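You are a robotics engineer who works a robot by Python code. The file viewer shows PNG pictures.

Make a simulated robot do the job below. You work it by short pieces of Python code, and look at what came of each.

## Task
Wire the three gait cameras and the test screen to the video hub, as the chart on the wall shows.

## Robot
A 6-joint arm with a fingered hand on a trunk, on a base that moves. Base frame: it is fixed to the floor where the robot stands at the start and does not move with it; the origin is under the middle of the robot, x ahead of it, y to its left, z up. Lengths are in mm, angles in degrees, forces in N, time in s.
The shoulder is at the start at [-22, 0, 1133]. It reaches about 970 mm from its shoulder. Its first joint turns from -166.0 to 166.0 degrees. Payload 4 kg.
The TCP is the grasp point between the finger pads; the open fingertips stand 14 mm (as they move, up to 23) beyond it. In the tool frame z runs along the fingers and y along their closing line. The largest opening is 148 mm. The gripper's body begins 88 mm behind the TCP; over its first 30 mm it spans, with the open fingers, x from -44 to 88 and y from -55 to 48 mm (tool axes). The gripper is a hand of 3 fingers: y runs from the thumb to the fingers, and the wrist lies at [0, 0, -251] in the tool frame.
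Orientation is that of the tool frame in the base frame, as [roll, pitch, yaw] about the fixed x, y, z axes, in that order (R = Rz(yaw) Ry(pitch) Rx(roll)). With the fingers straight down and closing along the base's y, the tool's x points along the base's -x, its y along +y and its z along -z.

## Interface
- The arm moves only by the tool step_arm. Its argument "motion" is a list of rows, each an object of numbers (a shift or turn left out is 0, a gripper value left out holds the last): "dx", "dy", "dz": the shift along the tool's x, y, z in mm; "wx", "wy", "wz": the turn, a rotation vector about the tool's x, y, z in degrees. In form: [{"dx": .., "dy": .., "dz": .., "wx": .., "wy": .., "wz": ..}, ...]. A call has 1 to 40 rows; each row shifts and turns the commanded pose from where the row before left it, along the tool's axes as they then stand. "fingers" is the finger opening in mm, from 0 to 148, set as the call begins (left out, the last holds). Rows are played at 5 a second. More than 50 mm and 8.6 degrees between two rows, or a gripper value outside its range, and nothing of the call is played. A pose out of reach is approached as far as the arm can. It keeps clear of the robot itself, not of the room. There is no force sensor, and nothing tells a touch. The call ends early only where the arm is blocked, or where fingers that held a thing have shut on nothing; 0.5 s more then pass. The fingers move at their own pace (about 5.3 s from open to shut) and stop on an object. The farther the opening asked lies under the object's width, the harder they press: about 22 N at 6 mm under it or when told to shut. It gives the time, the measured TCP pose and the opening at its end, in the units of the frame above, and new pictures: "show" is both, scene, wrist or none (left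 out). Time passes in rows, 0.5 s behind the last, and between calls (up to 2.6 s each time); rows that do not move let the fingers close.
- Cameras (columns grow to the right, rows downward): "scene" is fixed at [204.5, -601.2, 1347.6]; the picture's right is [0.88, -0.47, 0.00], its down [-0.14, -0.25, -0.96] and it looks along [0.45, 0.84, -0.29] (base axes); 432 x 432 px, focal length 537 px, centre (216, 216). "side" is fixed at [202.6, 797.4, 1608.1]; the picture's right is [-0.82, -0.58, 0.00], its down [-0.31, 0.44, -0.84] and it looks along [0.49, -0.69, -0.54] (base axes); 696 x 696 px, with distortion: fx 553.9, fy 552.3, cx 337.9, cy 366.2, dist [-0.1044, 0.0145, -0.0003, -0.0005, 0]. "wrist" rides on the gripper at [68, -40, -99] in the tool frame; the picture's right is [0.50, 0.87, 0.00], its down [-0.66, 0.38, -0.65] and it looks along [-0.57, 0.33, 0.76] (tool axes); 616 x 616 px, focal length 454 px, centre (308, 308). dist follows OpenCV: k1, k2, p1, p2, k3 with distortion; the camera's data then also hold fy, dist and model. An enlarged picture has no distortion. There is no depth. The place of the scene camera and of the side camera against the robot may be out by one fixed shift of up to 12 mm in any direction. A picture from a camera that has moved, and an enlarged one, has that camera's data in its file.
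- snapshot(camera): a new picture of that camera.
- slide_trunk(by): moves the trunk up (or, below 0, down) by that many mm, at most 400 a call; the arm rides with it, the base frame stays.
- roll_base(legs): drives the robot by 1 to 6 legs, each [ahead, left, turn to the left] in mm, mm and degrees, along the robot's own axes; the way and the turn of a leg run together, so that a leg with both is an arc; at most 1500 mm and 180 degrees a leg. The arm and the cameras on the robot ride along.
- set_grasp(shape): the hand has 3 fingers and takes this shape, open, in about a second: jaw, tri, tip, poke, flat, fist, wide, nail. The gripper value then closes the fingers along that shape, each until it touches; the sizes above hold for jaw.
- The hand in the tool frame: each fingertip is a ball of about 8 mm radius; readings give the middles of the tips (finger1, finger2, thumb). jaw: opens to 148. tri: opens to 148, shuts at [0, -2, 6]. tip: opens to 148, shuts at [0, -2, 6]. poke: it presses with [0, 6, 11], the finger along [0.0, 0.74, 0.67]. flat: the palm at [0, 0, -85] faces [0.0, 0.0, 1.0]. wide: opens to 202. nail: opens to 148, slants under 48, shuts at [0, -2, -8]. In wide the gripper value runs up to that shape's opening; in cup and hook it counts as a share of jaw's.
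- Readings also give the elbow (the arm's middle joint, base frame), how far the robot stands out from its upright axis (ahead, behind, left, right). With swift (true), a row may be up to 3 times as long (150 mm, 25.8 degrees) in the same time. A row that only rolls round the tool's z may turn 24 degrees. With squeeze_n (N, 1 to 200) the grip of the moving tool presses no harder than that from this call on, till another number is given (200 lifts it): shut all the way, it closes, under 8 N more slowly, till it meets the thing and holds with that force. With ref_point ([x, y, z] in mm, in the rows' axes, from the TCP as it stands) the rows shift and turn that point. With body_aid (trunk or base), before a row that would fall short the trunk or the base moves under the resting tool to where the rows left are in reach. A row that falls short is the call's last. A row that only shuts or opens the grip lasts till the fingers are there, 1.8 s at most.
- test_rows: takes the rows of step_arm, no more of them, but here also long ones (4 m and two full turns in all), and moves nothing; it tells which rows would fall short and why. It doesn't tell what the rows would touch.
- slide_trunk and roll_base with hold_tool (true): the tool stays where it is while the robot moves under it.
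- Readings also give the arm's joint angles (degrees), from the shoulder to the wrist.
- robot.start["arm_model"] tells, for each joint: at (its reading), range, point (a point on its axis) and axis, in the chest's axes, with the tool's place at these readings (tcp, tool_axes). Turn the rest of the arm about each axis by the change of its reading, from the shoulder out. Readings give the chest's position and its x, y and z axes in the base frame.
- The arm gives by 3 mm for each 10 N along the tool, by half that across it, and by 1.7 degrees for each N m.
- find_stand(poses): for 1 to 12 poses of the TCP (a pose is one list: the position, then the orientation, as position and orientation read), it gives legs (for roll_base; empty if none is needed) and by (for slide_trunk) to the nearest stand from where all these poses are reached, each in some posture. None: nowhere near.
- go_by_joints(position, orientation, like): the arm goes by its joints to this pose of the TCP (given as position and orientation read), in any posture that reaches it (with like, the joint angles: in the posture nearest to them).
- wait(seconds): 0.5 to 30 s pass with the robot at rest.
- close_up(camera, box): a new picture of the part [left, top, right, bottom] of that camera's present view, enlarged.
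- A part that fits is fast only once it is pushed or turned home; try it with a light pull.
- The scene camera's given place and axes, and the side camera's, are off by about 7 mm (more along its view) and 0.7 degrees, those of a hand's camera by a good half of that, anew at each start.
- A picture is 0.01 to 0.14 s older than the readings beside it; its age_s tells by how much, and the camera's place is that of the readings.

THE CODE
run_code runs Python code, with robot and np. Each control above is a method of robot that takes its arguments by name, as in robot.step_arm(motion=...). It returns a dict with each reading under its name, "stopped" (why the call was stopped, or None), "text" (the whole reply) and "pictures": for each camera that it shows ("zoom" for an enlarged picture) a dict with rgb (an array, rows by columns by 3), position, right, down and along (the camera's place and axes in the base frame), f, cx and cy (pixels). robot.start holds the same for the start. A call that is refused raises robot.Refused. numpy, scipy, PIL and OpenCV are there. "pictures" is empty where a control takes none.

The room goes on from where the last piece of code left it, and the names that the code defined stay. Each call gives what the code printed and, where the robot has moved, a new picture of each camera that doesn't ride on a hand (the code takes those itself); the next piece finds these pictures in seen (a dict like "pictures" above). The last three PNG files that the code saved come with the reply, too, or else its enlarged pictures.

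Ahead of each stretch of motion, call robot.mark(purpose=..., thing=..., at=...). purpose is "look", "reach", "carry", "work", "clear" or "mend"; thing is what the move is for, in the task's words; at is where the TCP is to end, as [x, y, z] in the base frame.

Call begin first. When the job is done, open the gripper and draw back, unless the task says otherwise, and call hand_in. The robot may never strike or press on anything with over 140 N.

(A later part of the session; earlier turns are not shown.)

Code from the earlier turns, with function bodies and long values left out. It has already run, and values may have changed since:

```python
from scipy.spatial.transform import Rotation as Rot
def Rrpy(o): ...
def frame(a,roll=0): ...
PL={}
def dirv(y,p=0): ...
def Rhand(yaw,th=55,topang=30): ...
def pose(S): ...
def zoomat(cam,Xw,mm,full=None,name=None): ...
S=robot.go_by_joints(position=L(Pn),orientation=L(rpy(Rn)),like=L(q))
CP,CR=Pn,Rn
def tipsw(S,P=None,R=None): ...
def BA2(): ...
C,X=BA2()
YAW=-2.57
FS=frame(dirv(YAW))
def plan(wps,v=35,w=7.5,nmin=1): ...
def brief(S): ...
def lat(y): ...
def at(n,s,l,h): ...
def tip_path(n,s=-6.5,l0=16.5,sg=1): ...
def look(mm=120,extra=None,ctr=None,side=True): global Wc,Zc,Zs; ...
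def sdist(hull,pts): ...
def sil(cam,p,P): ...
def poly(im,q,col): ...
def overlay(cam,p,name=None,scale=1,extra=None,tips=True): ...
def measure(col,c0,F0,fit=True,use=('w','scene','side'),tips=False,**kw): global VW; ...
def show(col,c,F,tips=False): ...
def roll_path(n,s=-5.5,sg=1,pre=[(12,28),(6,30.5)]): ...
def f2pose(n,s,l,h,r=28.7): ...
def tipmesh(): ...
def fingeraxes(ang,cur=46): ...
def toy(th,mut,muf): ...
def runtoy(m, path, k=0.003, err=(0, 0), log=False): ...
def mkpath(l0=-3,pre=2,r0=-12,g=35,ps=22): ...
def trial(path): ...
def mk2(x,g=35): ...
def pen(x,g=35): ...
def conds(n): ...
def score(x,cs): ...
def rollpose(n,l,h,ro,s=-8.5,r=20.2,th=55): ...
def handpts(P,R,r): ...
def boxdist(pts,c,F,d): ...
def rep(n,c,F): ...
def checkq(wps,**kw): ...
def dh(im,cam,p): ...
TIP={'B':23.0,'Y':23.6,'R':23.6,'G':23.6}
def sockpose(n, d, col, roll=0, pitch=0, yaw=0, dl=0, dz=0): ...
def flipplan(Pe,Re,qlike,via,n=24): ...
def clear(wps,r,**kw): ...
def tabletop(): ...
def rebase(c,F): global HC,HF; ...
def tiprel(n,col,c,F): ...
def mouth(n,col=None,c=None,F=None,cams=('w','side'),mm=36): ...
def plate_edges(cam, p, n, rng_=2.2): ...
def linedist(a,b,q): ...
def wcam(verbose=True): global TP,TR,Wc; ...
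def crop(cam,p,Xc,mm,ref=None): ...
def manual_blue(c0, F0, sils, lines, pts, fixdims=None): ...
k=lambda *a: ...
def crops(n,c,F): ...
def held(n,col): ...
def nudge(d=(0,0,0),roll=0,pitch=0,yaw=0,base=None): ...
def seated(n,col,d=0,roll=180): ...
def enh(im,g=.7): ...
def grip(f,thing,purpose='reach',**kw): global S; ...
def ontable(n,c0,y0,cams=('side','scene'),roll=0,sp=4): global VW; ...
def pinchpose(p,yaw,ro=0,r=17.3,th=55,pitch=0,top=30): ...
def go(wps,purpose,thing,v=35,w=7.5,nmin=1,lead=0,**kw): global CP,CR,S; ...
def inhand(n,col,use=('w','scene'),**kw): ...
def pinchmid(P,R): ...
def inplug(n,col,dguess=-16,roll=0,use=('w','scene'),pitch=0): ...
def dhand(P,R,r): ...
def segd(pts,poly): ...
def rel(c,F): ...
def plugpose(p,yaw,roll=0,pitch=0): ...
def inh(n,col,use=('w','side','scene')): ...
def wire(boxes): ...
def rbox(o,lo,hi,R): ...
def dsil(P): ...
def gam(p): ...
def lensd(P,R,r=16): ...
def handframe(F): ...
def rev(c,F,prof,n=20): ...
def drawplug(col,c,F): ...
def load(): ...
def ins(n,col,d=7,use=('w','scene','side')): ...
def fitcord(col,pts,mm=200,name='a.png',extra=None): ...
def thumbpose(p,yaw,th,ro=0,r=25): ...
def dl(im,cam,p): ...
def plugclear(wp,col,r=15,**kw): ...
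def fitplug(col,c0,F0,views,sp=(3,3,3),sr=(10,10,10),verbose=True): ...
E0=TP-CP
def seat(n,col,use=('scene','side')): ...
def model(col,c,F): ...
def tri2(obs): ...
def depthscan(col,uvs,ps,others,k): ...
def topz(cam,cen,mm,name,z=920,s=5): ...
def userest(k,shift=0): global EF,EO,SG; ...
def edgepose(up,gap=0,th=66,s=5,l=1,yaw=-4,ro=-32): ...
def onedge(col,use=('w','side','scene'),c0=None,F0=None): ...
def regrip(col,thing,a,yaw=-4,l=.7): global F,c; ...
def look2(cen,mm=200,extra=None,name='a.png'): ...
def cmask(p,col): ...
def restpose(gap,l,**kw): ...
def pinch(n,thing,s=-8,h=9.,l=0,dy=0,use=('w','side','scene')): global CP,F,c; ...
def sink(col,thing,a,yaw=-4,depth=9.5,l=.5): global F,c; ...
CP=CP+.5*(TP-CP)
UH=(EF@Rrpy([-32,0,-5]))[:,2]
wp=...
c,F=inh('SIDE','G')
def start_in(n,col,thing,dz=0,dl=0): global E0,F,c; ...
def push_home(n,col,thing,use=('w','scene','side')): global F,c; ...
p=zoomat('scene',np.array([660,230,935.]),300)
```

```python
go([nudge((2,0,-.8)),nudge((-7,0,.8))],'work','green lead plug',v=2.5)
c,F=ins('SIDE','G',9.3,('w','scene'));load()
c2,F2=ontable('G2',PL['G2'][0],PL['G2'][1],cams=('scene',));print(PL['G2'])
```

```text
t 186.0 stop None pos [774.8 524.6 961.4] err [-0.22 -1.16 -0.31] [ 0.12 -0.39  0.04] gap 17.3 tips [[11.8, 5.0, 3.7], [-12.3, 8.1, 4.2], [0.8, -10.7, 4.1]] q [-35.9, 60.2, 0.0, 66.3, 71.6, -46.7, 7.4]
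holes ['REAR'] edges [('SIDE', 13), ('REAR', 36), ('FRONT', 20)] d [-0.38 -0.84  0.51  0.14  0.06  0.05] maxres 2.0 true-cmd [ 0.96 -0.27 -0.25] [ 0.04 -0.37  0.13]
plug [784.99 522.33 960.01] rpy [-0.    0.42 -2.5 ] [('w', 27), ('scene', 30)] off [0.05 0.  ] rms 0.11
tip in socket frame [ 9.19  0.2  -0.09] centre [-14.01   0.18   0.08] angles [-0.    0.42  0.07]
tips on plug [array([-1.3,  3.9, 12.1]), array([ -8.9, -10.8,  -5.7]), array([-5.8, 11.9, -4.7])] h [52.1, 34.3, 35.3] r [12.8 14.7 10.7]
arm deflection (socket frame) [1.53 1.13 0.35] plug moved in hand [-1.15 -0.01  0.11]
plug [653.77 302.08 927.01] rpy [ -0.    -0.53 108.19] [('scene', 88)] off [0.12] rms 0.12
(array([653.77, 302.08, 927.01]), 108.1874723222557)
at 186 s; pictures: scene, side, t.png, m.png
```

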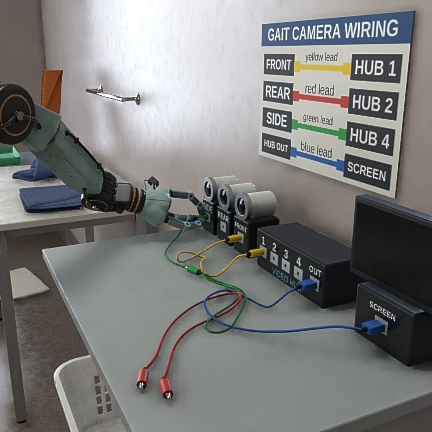

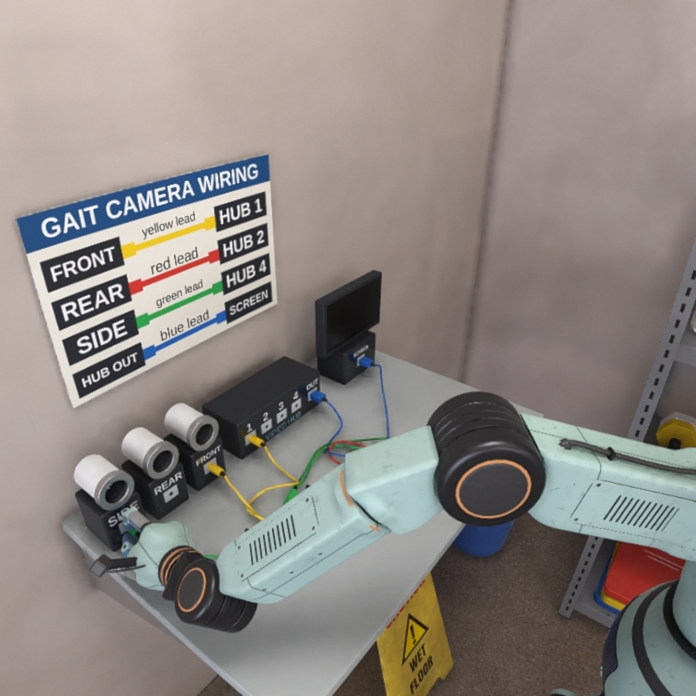

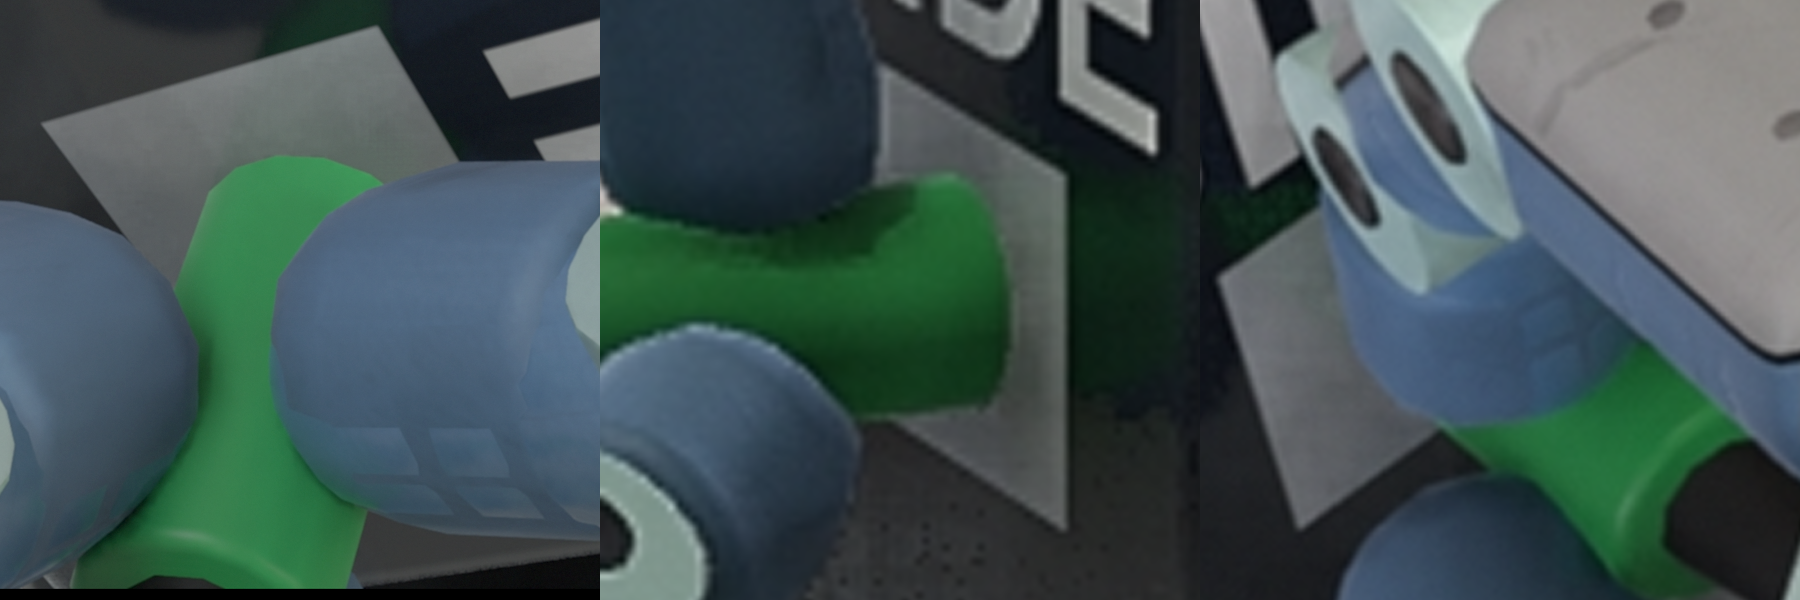

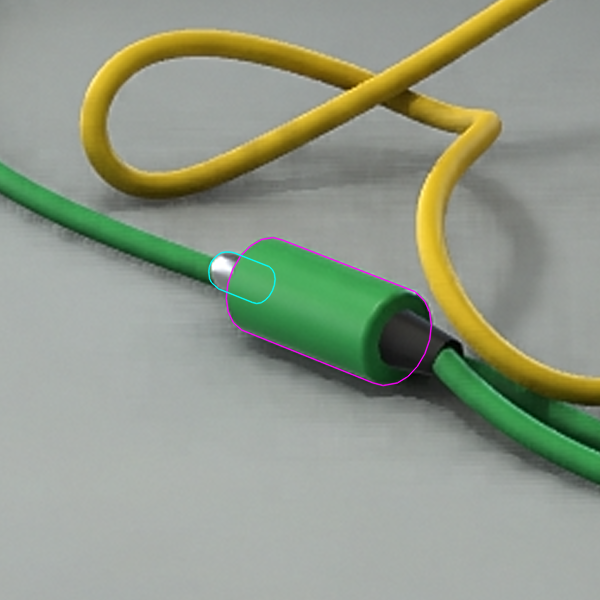

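```python
F2V=np.array([-np.cos(np.pi/6),.5,0])
def f2at(p,yaw,th,ro=0,r=22):
    R=Rot.from_rotvec(np.radians(ro)*dirv(yaw)).as_matrix()@Rhand(yaw,th,30);return np.asarray(p,float)-R@(r*F2V+[0,0,6]),R
wp=[nudge((-5,0,7)),nudge((-20,-6,42),0,8,8),f2at((700,400,1005),48,48,4),f2at(at('G2',2,-12,48),85,42,8)]
checkq(wp,v=24);plugclear(wp,'G',r=22,v=24)
go(wp,'reach','green lead second plug',v=24,lead=2,fingers=36)
wcam();seat('SIDE','G')
look2((665,290,935),160)
ps=zoomat('scene',np.array([665,290,935.]),160);pd=zoomat('side',np.array([665,290,935.]),160)
```

```text
n 17 q end [   4.   46.   70. -134.  -71.  133.] min [ -36.   33.   67. -134.  -71.   -1.] max [  4.  59.  94.  75.  -8. 141.] min|J6| 8.0
plug-hub [232.6, 232.3, 231.1, 226.8, 218.3, 207.3, 194.7, 181.9, 169.7, 159.2, 150.8, 143.3, 137.4, 133.6, 132.2, 132.7, 133.0] 
finger-hub [217.8, 218.2, 213.6, 206.2, 194.6, 180.5, 165.4, 150.5, 137.0, 125.9, 117.4, 109.9, 104.0, 100.5, 99.5, 99.1, 99.0] lens 93.4 monitor 250.6
t 189.3 stop None pos [ 720.1  469.5 1015.5] err [ 72.35 156.13  33.14] [  4.38 -12.95 -59.63] gap 36.7 tips [[22.1, 13.1, 5.9], [-21.8, 14.0, 6.6], [-0.2, -25.7, 6.2]] q [-21.1, 35.2, 0.0, 93.2, -17.8, -7.6, 72.8]
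holes ['REAR'] edges [('SIDE', 28), ('REAR', 36), ('FRONT', 23), ('H1', 22), ('H2', 13)] d [ 0.16 -0.47  0.06 -0.01  0.1   0.04] maxres 1.0 true-cmd [ 72.93 155.97  32.76] [  4.33 -13.09 -59.7 ]
SIDE centre [-13.93   0.46  -0.48]
at 189 s; pictures: scene, side, a.png
```

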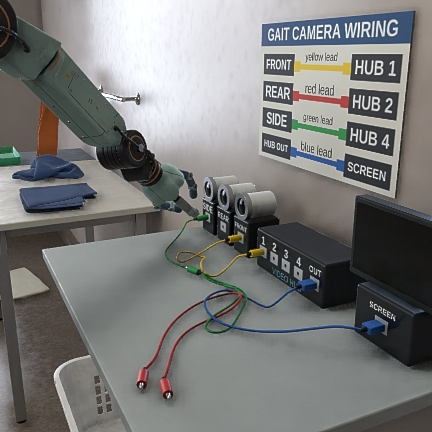

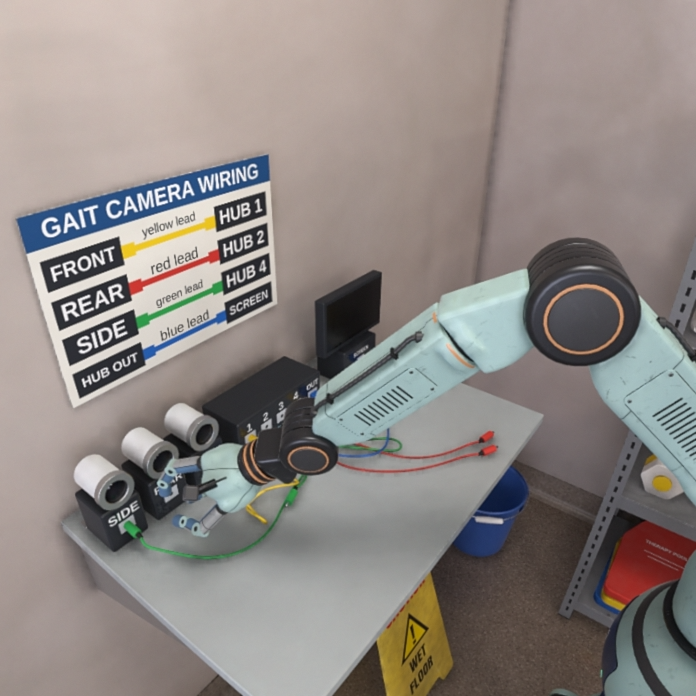

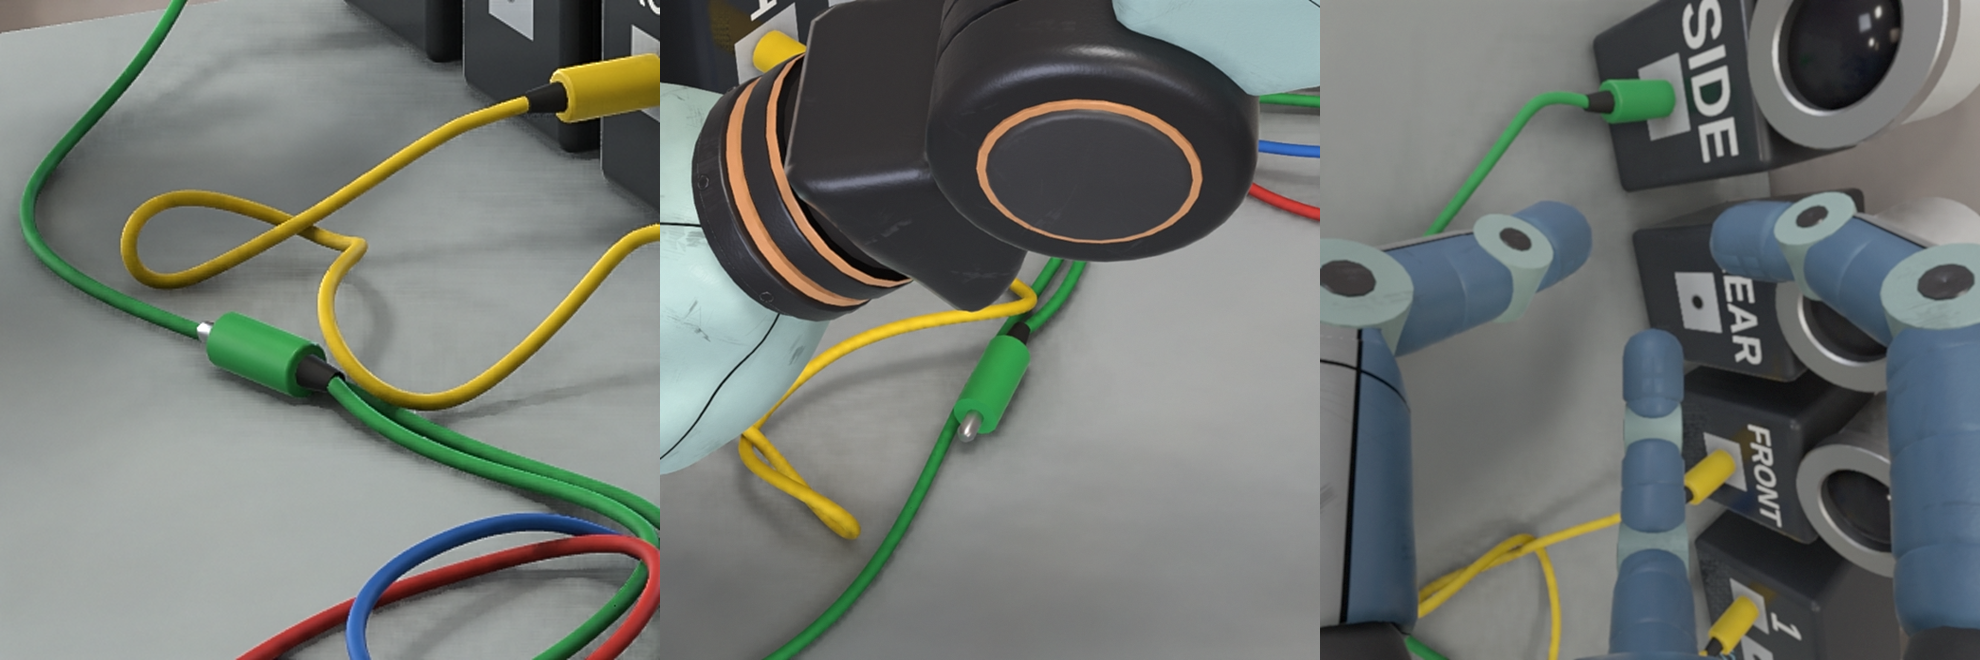

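```python
print(S['text'])
c2,F2=ontable('G2',PL['G2'][0],PL['G2'][1],cams=('scene','side'))
depthscan('Y',[(355,247),(337,275),(325,305),(330,340),(360,380),(400,400),(450,398),(500,372)],ps,[('side',pd)],660/432)
depthscan('G',[(100,290),(170,322),(420,425),(500,455),(400,430),(480,465)],ps,[('side',pd)],660/432)
```

```text
clock: 189.3
position: [720.1, 469.5, 1015.5]
orientation: [147.1, -43.5, 69.2]
finger_gap: 36.7
shape: jaw
fingertips: [[22.1, 13.1, 5.9], [-21.8, 14.0, 6.6], [-0.2, -25.7, 6.2]]
joint angles: [-21.1, 35.2, 0.0, 93.2, -17.8, -7.6, 72.8]
elbow: [293.4, 276.8, 1386.5]
out of reach, approached as far as the arm can: row 10 (row 10: the arm can't take that pose from this posture; short by 15.0 mm and 6.0 degrees)
joints allow a turn about the tool's z of: [100.0, -250.0]
trunk travel left (down, up): [-282.0, 35.0]
robot x, y, heading: [50.9, 186.2, -0.1]
stands out: [701.0, 273.0, 342.0, 260.0]
chest position: [-2.4, 188.3, 1137.1]
chest axes: [[0.9922, 0.0, -0.1244], [0.0, 1.0, -0.0002], [0.1244, 0.0002, 0.9922]]
plug [654.26 303.05 926.55] rpy [ -0.     0.06 107.47] [('scene', 101), ('side', 187)] off [0.18 0.13] rms 0.16
(355, 247) [('side', [[692.0, 330.0, 939.0]])]
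(337, 275) [('side', [[674.0, 305.0, 943.0]])]
(325, 305) [('side', [[664.0, 292.0, 942.0], [659.0, 282.0, 946.0]])]
(330, 340) [('side', [[660.0, 281.0, 938.0]])]
(360, 380) [('side', [[664.0, 274.0, 929.0]])]
(400, 400) [('side', [[674.0, 272.0, 923.0], [671.0, 266.0, 926.0]])]
(450, 398) [('side', [])]
(500, 372) [('side', [])]
(100, 290) [('side', [[639.0, 368.0, 923.0]])]
(170, 322) [('side', [[647.0, 342.0, 923.0]])]
(420, 425) [('side', [[671.0, 256.0, 923.0], [629.0, 177.0, 962.0]])]
(500, 455) [('side', [[647.0, 173.0, 953.0]])]
(400, 430) [('side', [[664.0, 253.0, 924.0], [624.0, 176.0, 962.0]])]
(480, 465) [('side', [[640.0, 170.0, 953.0]])]
at 189 s; pictures: m.png
```

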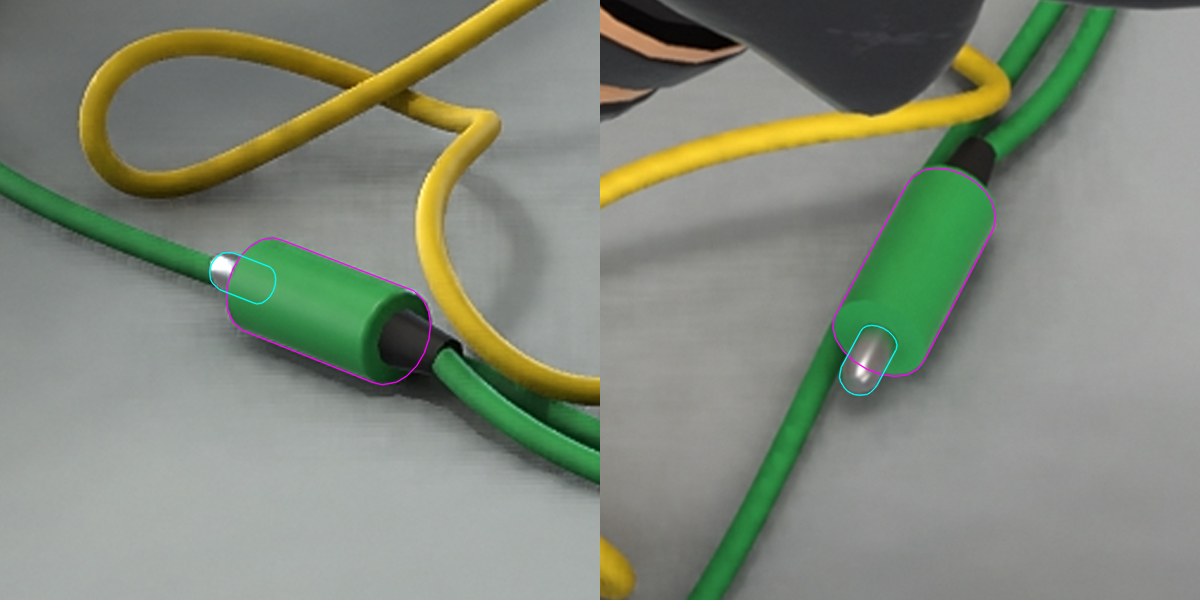

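```python
print(robot.test_rows(motion=[{'dx':0}])['text'],[t.round(0) for t in tipsw(S)])
CP,CR=TP.copy(),TR.copy()
_go=go
def go(wps,purpose,thing,v=35,w=7.5,nmin=1,lead=0,**kw):
    global CP,CR
    rows=plan(wps,v,w,nmin)[1]
    if len(rows)>5:
        t=robot.test_rows(motion=rows[:40])['text'];assert 'every row is in reach' in t,t
    _go(wps,purpose,thing,v,w,nmin,lead,**kw)
    if 'out of reach' in S['text']: print(S['text']);CP,CR=pose(S);raise RuntimeError('short')
    return S
cG,FG=c2,frame(dirv(PL['G2'][1]))
wp=[f2at((705,400,1000),48,52,2,25.5),f2at(at('G2',15,-15,50),90,42,8,25.5),f2at(at('G2',13,-14,25),97,38,8,25.5),f2at(at('G2',-5,-15.5,15.5),97,36,8,25.5)]
checkq(wp,v=16,w=5);print(robot.test_rows(motion=plan(wp,v=16,w=5)[1])['text'])
print(((handpts(*wp[-1],25.5)[[7,15,23,31,39,47,55,63,71]]-cG)@FG+[0,0,7]).round(0))
```

```text
every row is in reach
fingertips at the last pose, as now bent (base frame): [[734.0, 479.0, 1032.0], [723.0, 449.0, 1001.0], [703.0, 489.0, 1001.0]] [array([ 739.,  478., 1032.]), array([ 728.,  448., 1002.]), array([ 708.,  488., 1001.])]
n 18 q end [   2.   54.   57. -145.  -79.  131.] min [ -20.   34.   57. -145.  -79.   81.] max [  3.  54.  96. -27.  -8. 133.] min|J6| 8.0
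every row is in reach
fingertips at the last pose, as now bent (base frame): [[644.0, 332.0, 961.0], [666.0, 304.0, 936.0], [622.0, 298.0, 942.0]]
[[ 21.  -9.  95.]
 [ 31.  -6.  62.]
 [ 29.  -3.  41.]
 [-48. -35.  43.]
 [-22. -26.  22.]
 [ -5. -16.  16.]
 [-32.  53.  56.]
 [-10.  41.  32.]
 [  3.  28.  22.]]
at 189 s; pictures: scene, side
```

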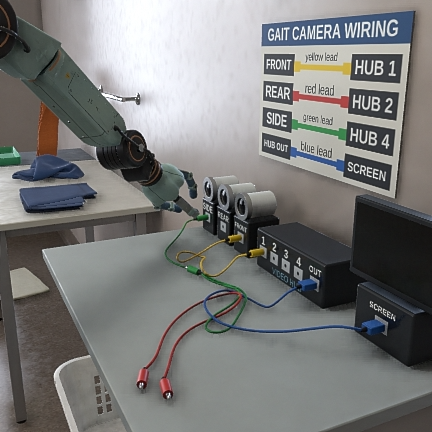

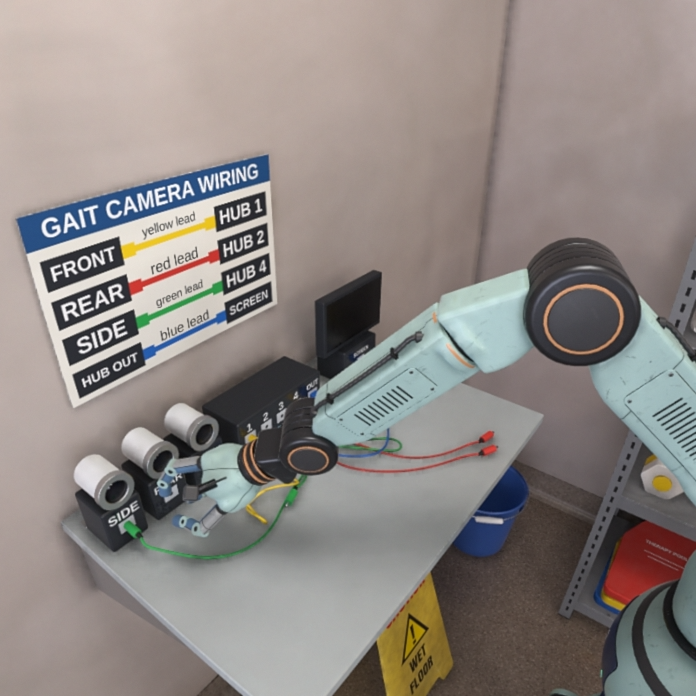

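```python
import inspect
print(CP,TP,pose(S)[0])
wcam();look2((660,290,930),260);tabletop();print(PL)
t=robot.test_rows(motion=[{'dx':0}]);print(t['text']);print(S['text'])
```

```text
[ 720.68  469.34 1015.12] [ 720.68  469.34 1015.12] [ 720.1  469.5 1015.5]
holes ['REAR'] edges [('SIDE', 28), ('REAR', 36), ('FRONT', 23), ('H1', 22), ('H2', 13)] d [ 0.16 -0.47  0.06 -0.01  0.1   0.04] maxres 1.0 true-cmd [-0.  0.  0.] [-0. -0. -0.]
{'Y1': (array([707.22,  22.93, 927.06]), -21.979863209633393), 'Y2': (array([761.18, 256.91, 927.01]), 18.385618608924567), 'R1': (array([464.22, -21.57, 926.86]), -118.2), 'R2': (array([428.91,  -3.09, 926.89]), -118.2), 'G1': (array([686.49, 572.56, 926.03]), 36.35149910585288), 'G2': (array([654.26, 303.05, 926.55]), 107.47101143047766), 'B1': (array([722.61, 251.49, 930.03]), -30.837408195397472), 'B2': (array([750.43, 307.28, 930.25]), -3.722854381097361)}
every row is in reach
fingertips at the last pose, as now bent (base frame): [[734.0, 479.0, 1032.0], [723.0, 449.0, 1001.0], [703.0, 489.0, 1001.0]]
clock: 189.3
position: [720.1, 469.5, 1015.5]
orientation: [147.1, -43.5, 69.2]
finger_gap: 36.7
shape: jaw
fingertips: [[22.1, 13.1, 5.9], [-21.8, 14.0, 6.6], [-0.2, -25.7, 6.2]]
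joint angles: [-21.1, 35.2, 0.0, 93.2, -17.8, -7.6, 72.8]
elbow: [293.4, 276.8, 1386.5]
out of reach, approached as far as the arm can: row 10 (row 10: the arm can't take that pose from this posture; short by 15.0 mm and 6.0 degrees)
joints allow a turn about the tool's z of: [100.0, -250.0]
trunk travel left (down, up): [-282.0, 35.0]
robot x, y, heading: [50.9, 186.2, -0.1]
stands out: [701.0, 273.0, 342.0, 260.0]
chest position: [-2.4, 188.3, 1137.1]
chest axes: [[0.9922, 0.0, -0.1244], [0.0, 1.0, -0.0002], [0.1244, 0.0002, 0.9922]]
at 189 s; pictures: scene, side, a.png, t.png
```

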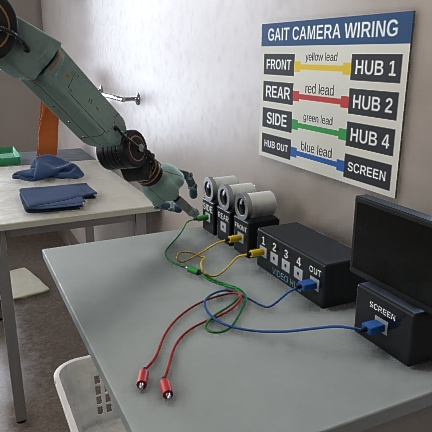

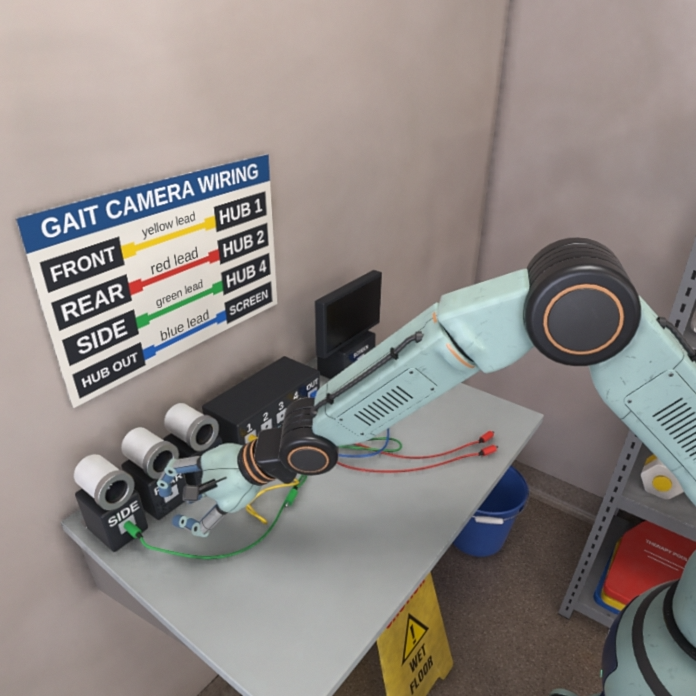

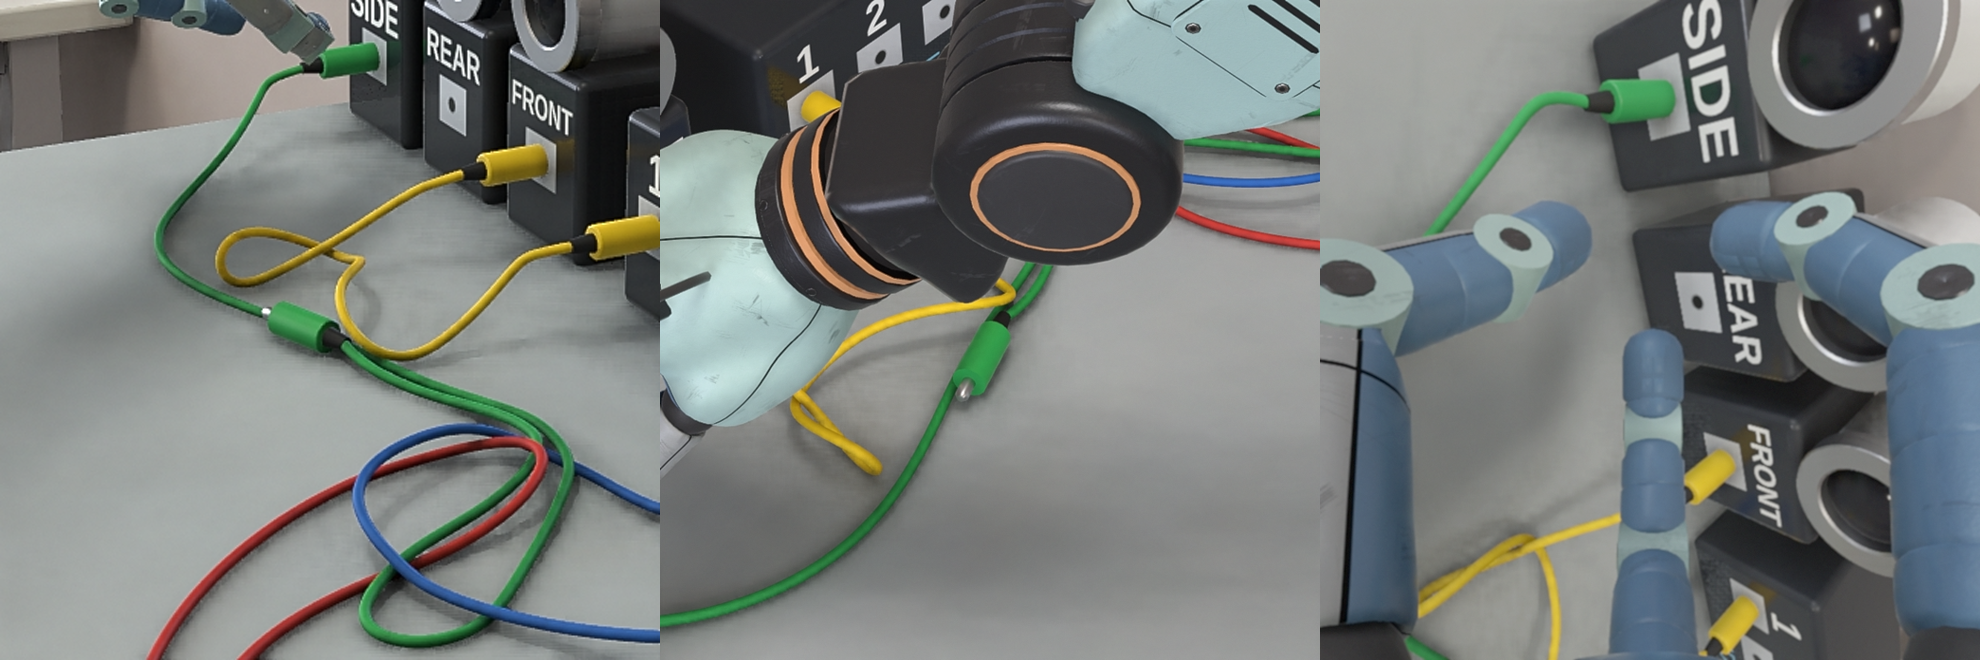

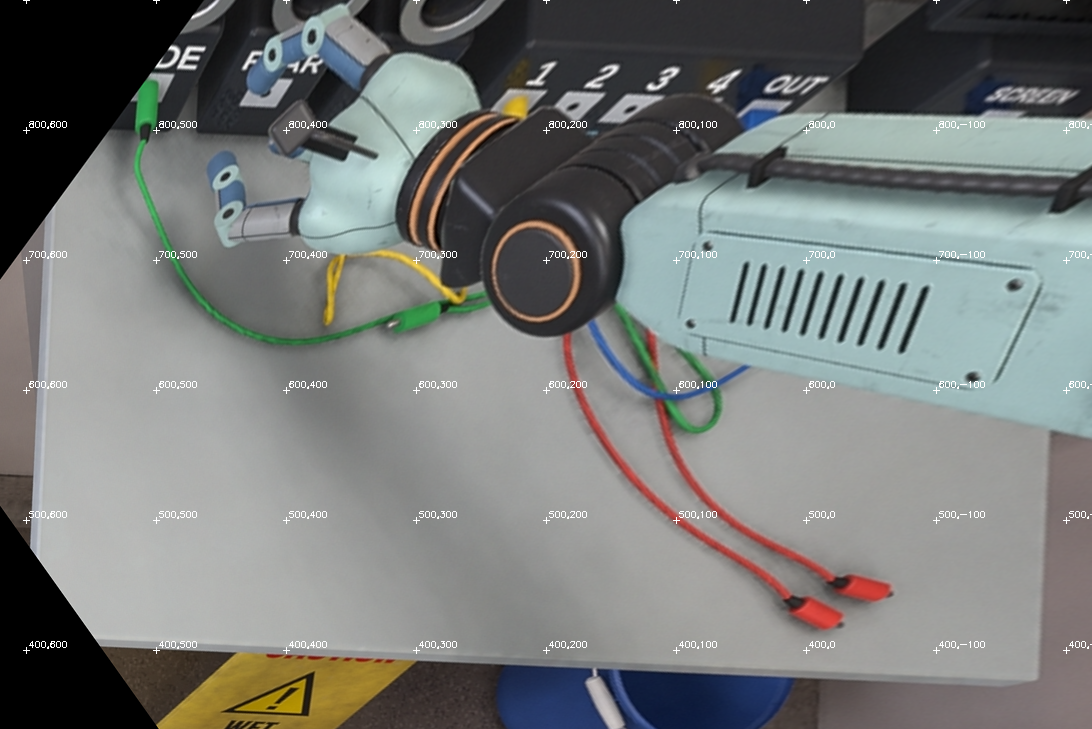

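```python
print(np.round(tipsw(S,TP,TR),1))
def predtips(rows):
    import re,ast
    t=robot.test_rows(motion=rows)['text'];return np.array(ast.literal_eval(t[t.index('(base frame): ')+14:].split('\n')[0]))
print(predtips([{'dx':0}])-np.array(tipsw(S,TP,TR)))
for r in ({'dx':100},{'dy':100},{'dz':-100},{'dx':-100},{'dy':-100}):
    try:
        v=np.array([r.get('dx',0),r.get('dy',0),r.get('dz',0)]);print(r,(predtips([r])-np.array(tipsw(S,TP+TR@v,TR))).mean(0))
    except Exception as e: print(r,'x')
```

```text
[[ 739.1  477.9 1031.9]
 [ 728.9  447.8 1001.7]
 [ 708.3  488.  1001. ]]
[[-5.1   1.1   0.09]
 [-5.89  1.25 -0.66]
 [-5.33  1.   -0.02]]
{'dx': 100} [-5.17  1.22 -0.29]
{'dy': 100} [-5.5   1.23 -0.16]
{'dz': -100} [-5.33  1.32 -0.05]
{'dx': -100} [-5.7   1.02 -0.11]
{'dy': -100} [-5.38  1.33 -0.24]
at 189 s; pictures: scene, side
```

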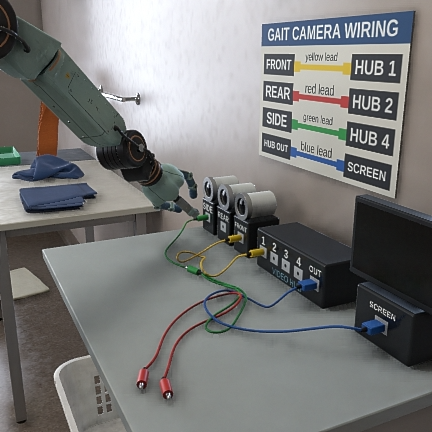

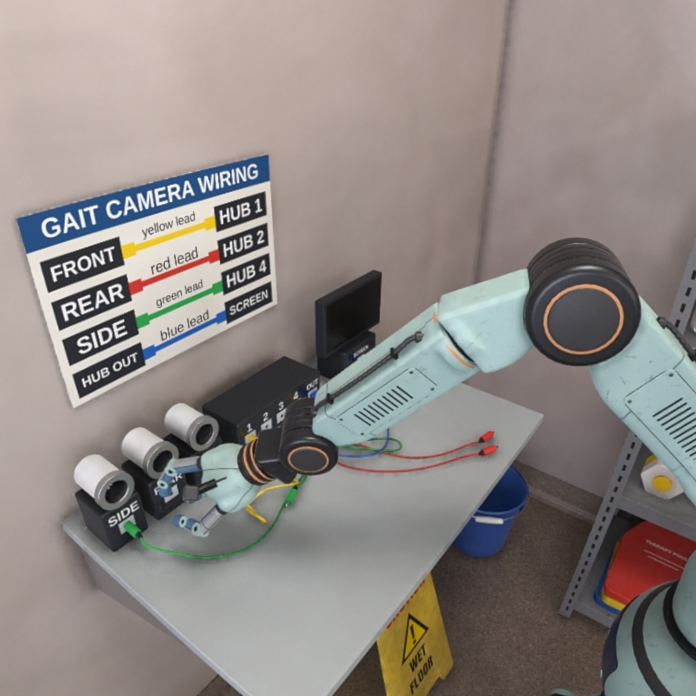

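```python
CP=CP+[-5.4,1.2,-.2]
wp=[f2at((705,400,1000),48,52,2,25.5), f2at(at('G2',15,-15,50),90,42,8,25.5), f2at(at('G2',13,-14,25),97,38,8,25.5), f2at(at('G2',-5,-15.5,15.5),97,36,8,25.5)]
checkq(wp,v=16,w=5);clear(wp,25.5,v=16,w=5)
rows=plan(wp,16,5)[1];print(predtips(rows),at('G2',-5,-15.5,15.5))
go(wp,'reach','green lead plug',v=16,w=5)
wcam();c,F=ontable('G2',PL['G2'][0],PL['G2'][1],cams=('w','side','scene'));rel(c,F);look2((655,300,930),160)
```

```text
n 18 q end [   2.   54.   57. -145.  -79.  131.] min [ -21.   33.   57. -145.  -79.   78.] max [  3.  54.  96. -24.  -9. 133.] min|J6| 9.0
min finger height, finger-panel, cam height, cam-panel, wrist height [ 15.5   64.97 142.86 163.83 231.89]
[[649. 331. 961.]
 [671. 303. 936.]
 [627. 297. 942.]] [670.54 302.93 935.5 ]
t 193.1 stop None pos [650.1 306.9 950.9] err [ 0.38 -0.32  0.1 ] [0.22 0.19 0.11] gap 36.7 tips [[22.1, 13.1, 5.9], [-21.8, 14.0, 6.6], [-0.2, -25.7, 6.2]] q [2.1, 54.1, 0.0, 56.8, -144.5, -78.9, 131.1]
holes [] edges [] d [ 0.16  0.19 -0.45  0.03 -0.03  0.01] maxres 0.9 true-cmd [ 0.34 -0.23 -0.42] [0.24 0.12 0.11]
plug [652.25 302.89 927.15] rpy [ -0.    -0.59 107.62] [('w', 203), ('side', 116), ('scene', 91)] off [ 0.1  -0.2   0.22] rms 0.39
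tips on plug [array([28.4, -5.3, 33.2]), array([ -4.8, -18.8,   7.8]), array([ 2.3, 25.4, 13.8])] h [40.7, 14.9, 20.9] r [25.7 25.9 25.7]
at 193 s; pictures: scene, side, m.png, a.png
```

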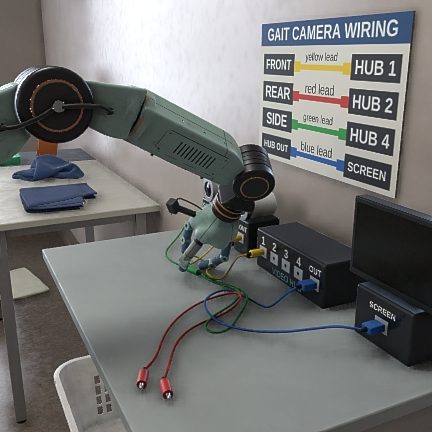

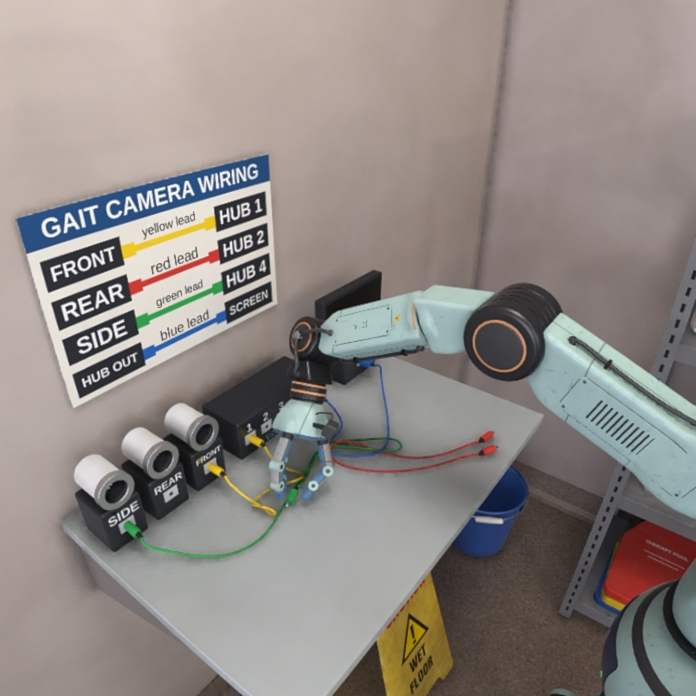

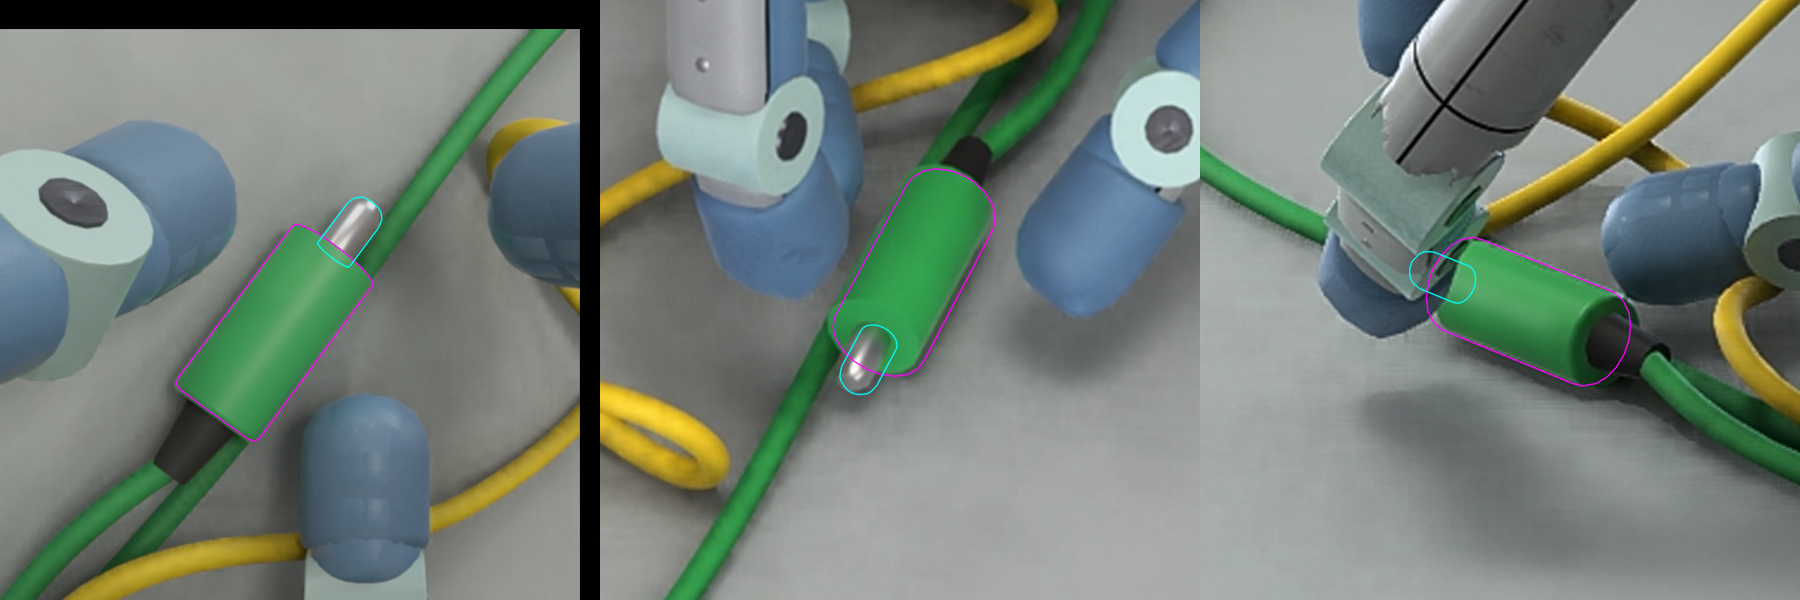

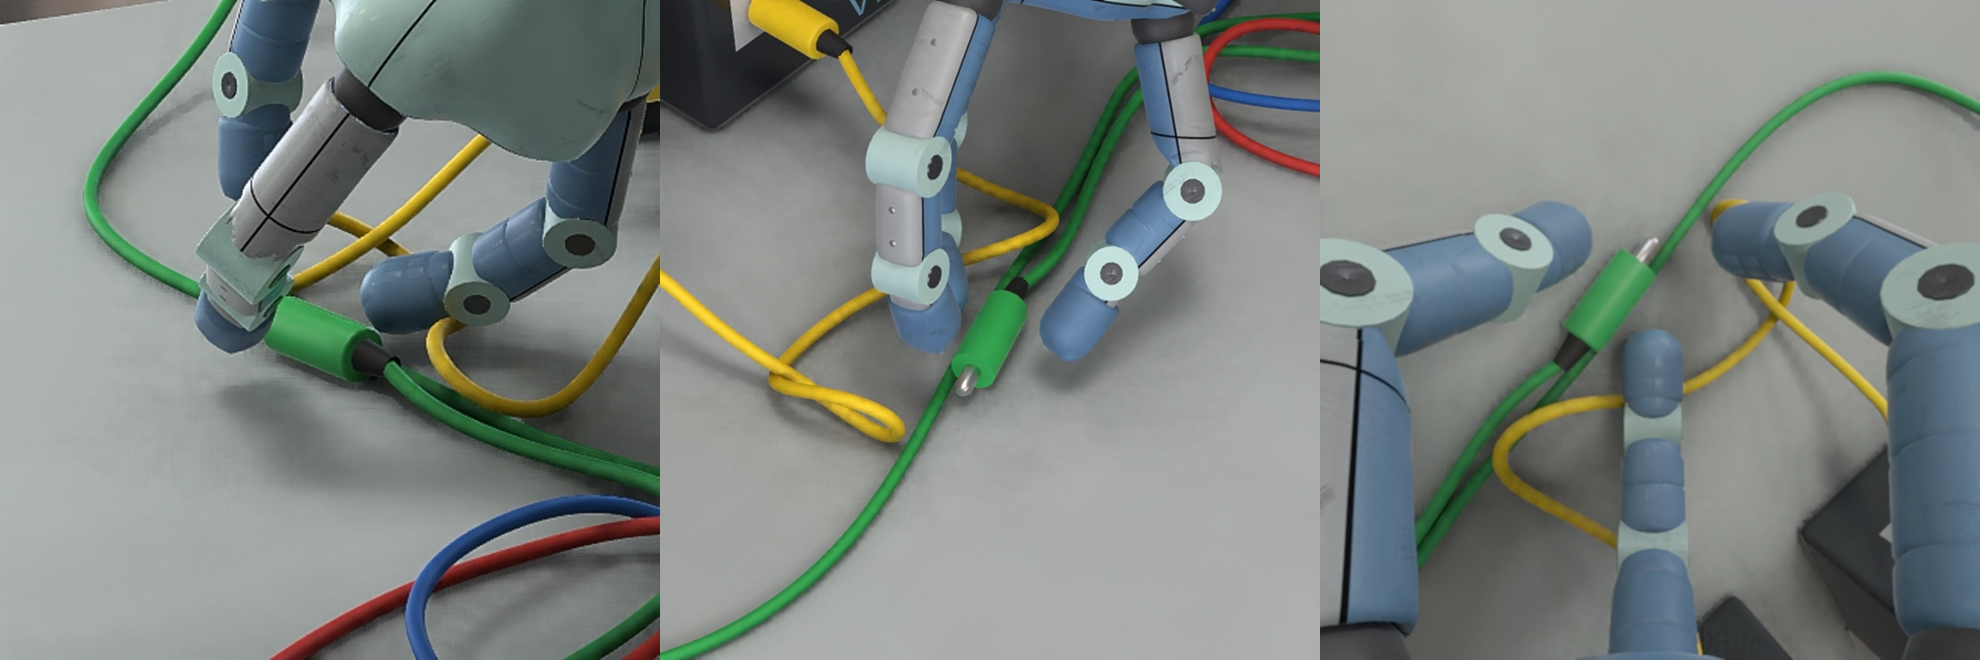

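```python
wp=[f2at(at('G2',-4,-10,14.3),98,38,7,25.5),f2at(at('G2',-9,28,14),102,44,5,25.5)]
checkq(wp,v=6,w=5);clear(wp,25.5,v=6,w=5)
go(wp,'work','green lead plug',v=6,w=5)
wcam();look2((630,290,930),180)
```

```text
n 10 q end [   6.   50.   70. -138.  -78.  116.] min [   2.   50.   58. -144.  -78.  116.] max [   6.   54.   70. -138.  -77.  131.] min|J6| 77.0
min finger height, finger-panel, cam height, cam-panel, wrist height [ 14.    86.51 133.49 189.38 208.91]
t 195.4 stop None pos [607.6 285.8 949.6] err [ 0.75 -0.59  0.55] [-0.12 -0.04 -0.13] gap 36.8 tips [[22.1, 13.1, 5.9], [-23.5, 12.5, 6.0], [-0.2, -25.7, 6.2]] q [6.2, 49.9, 0.0, 69.5, -138.6, -78.4, 115.8]
holes [] edges [] d [-0.46  0.36  0.17 -0.06 -0.06  0.07] maxres 0.8 true-cmd [ 0.58 -0.12  0.89] [-0.14 -0.06 -0.06]
at 195 s; pictures: scene, side, a.png
```

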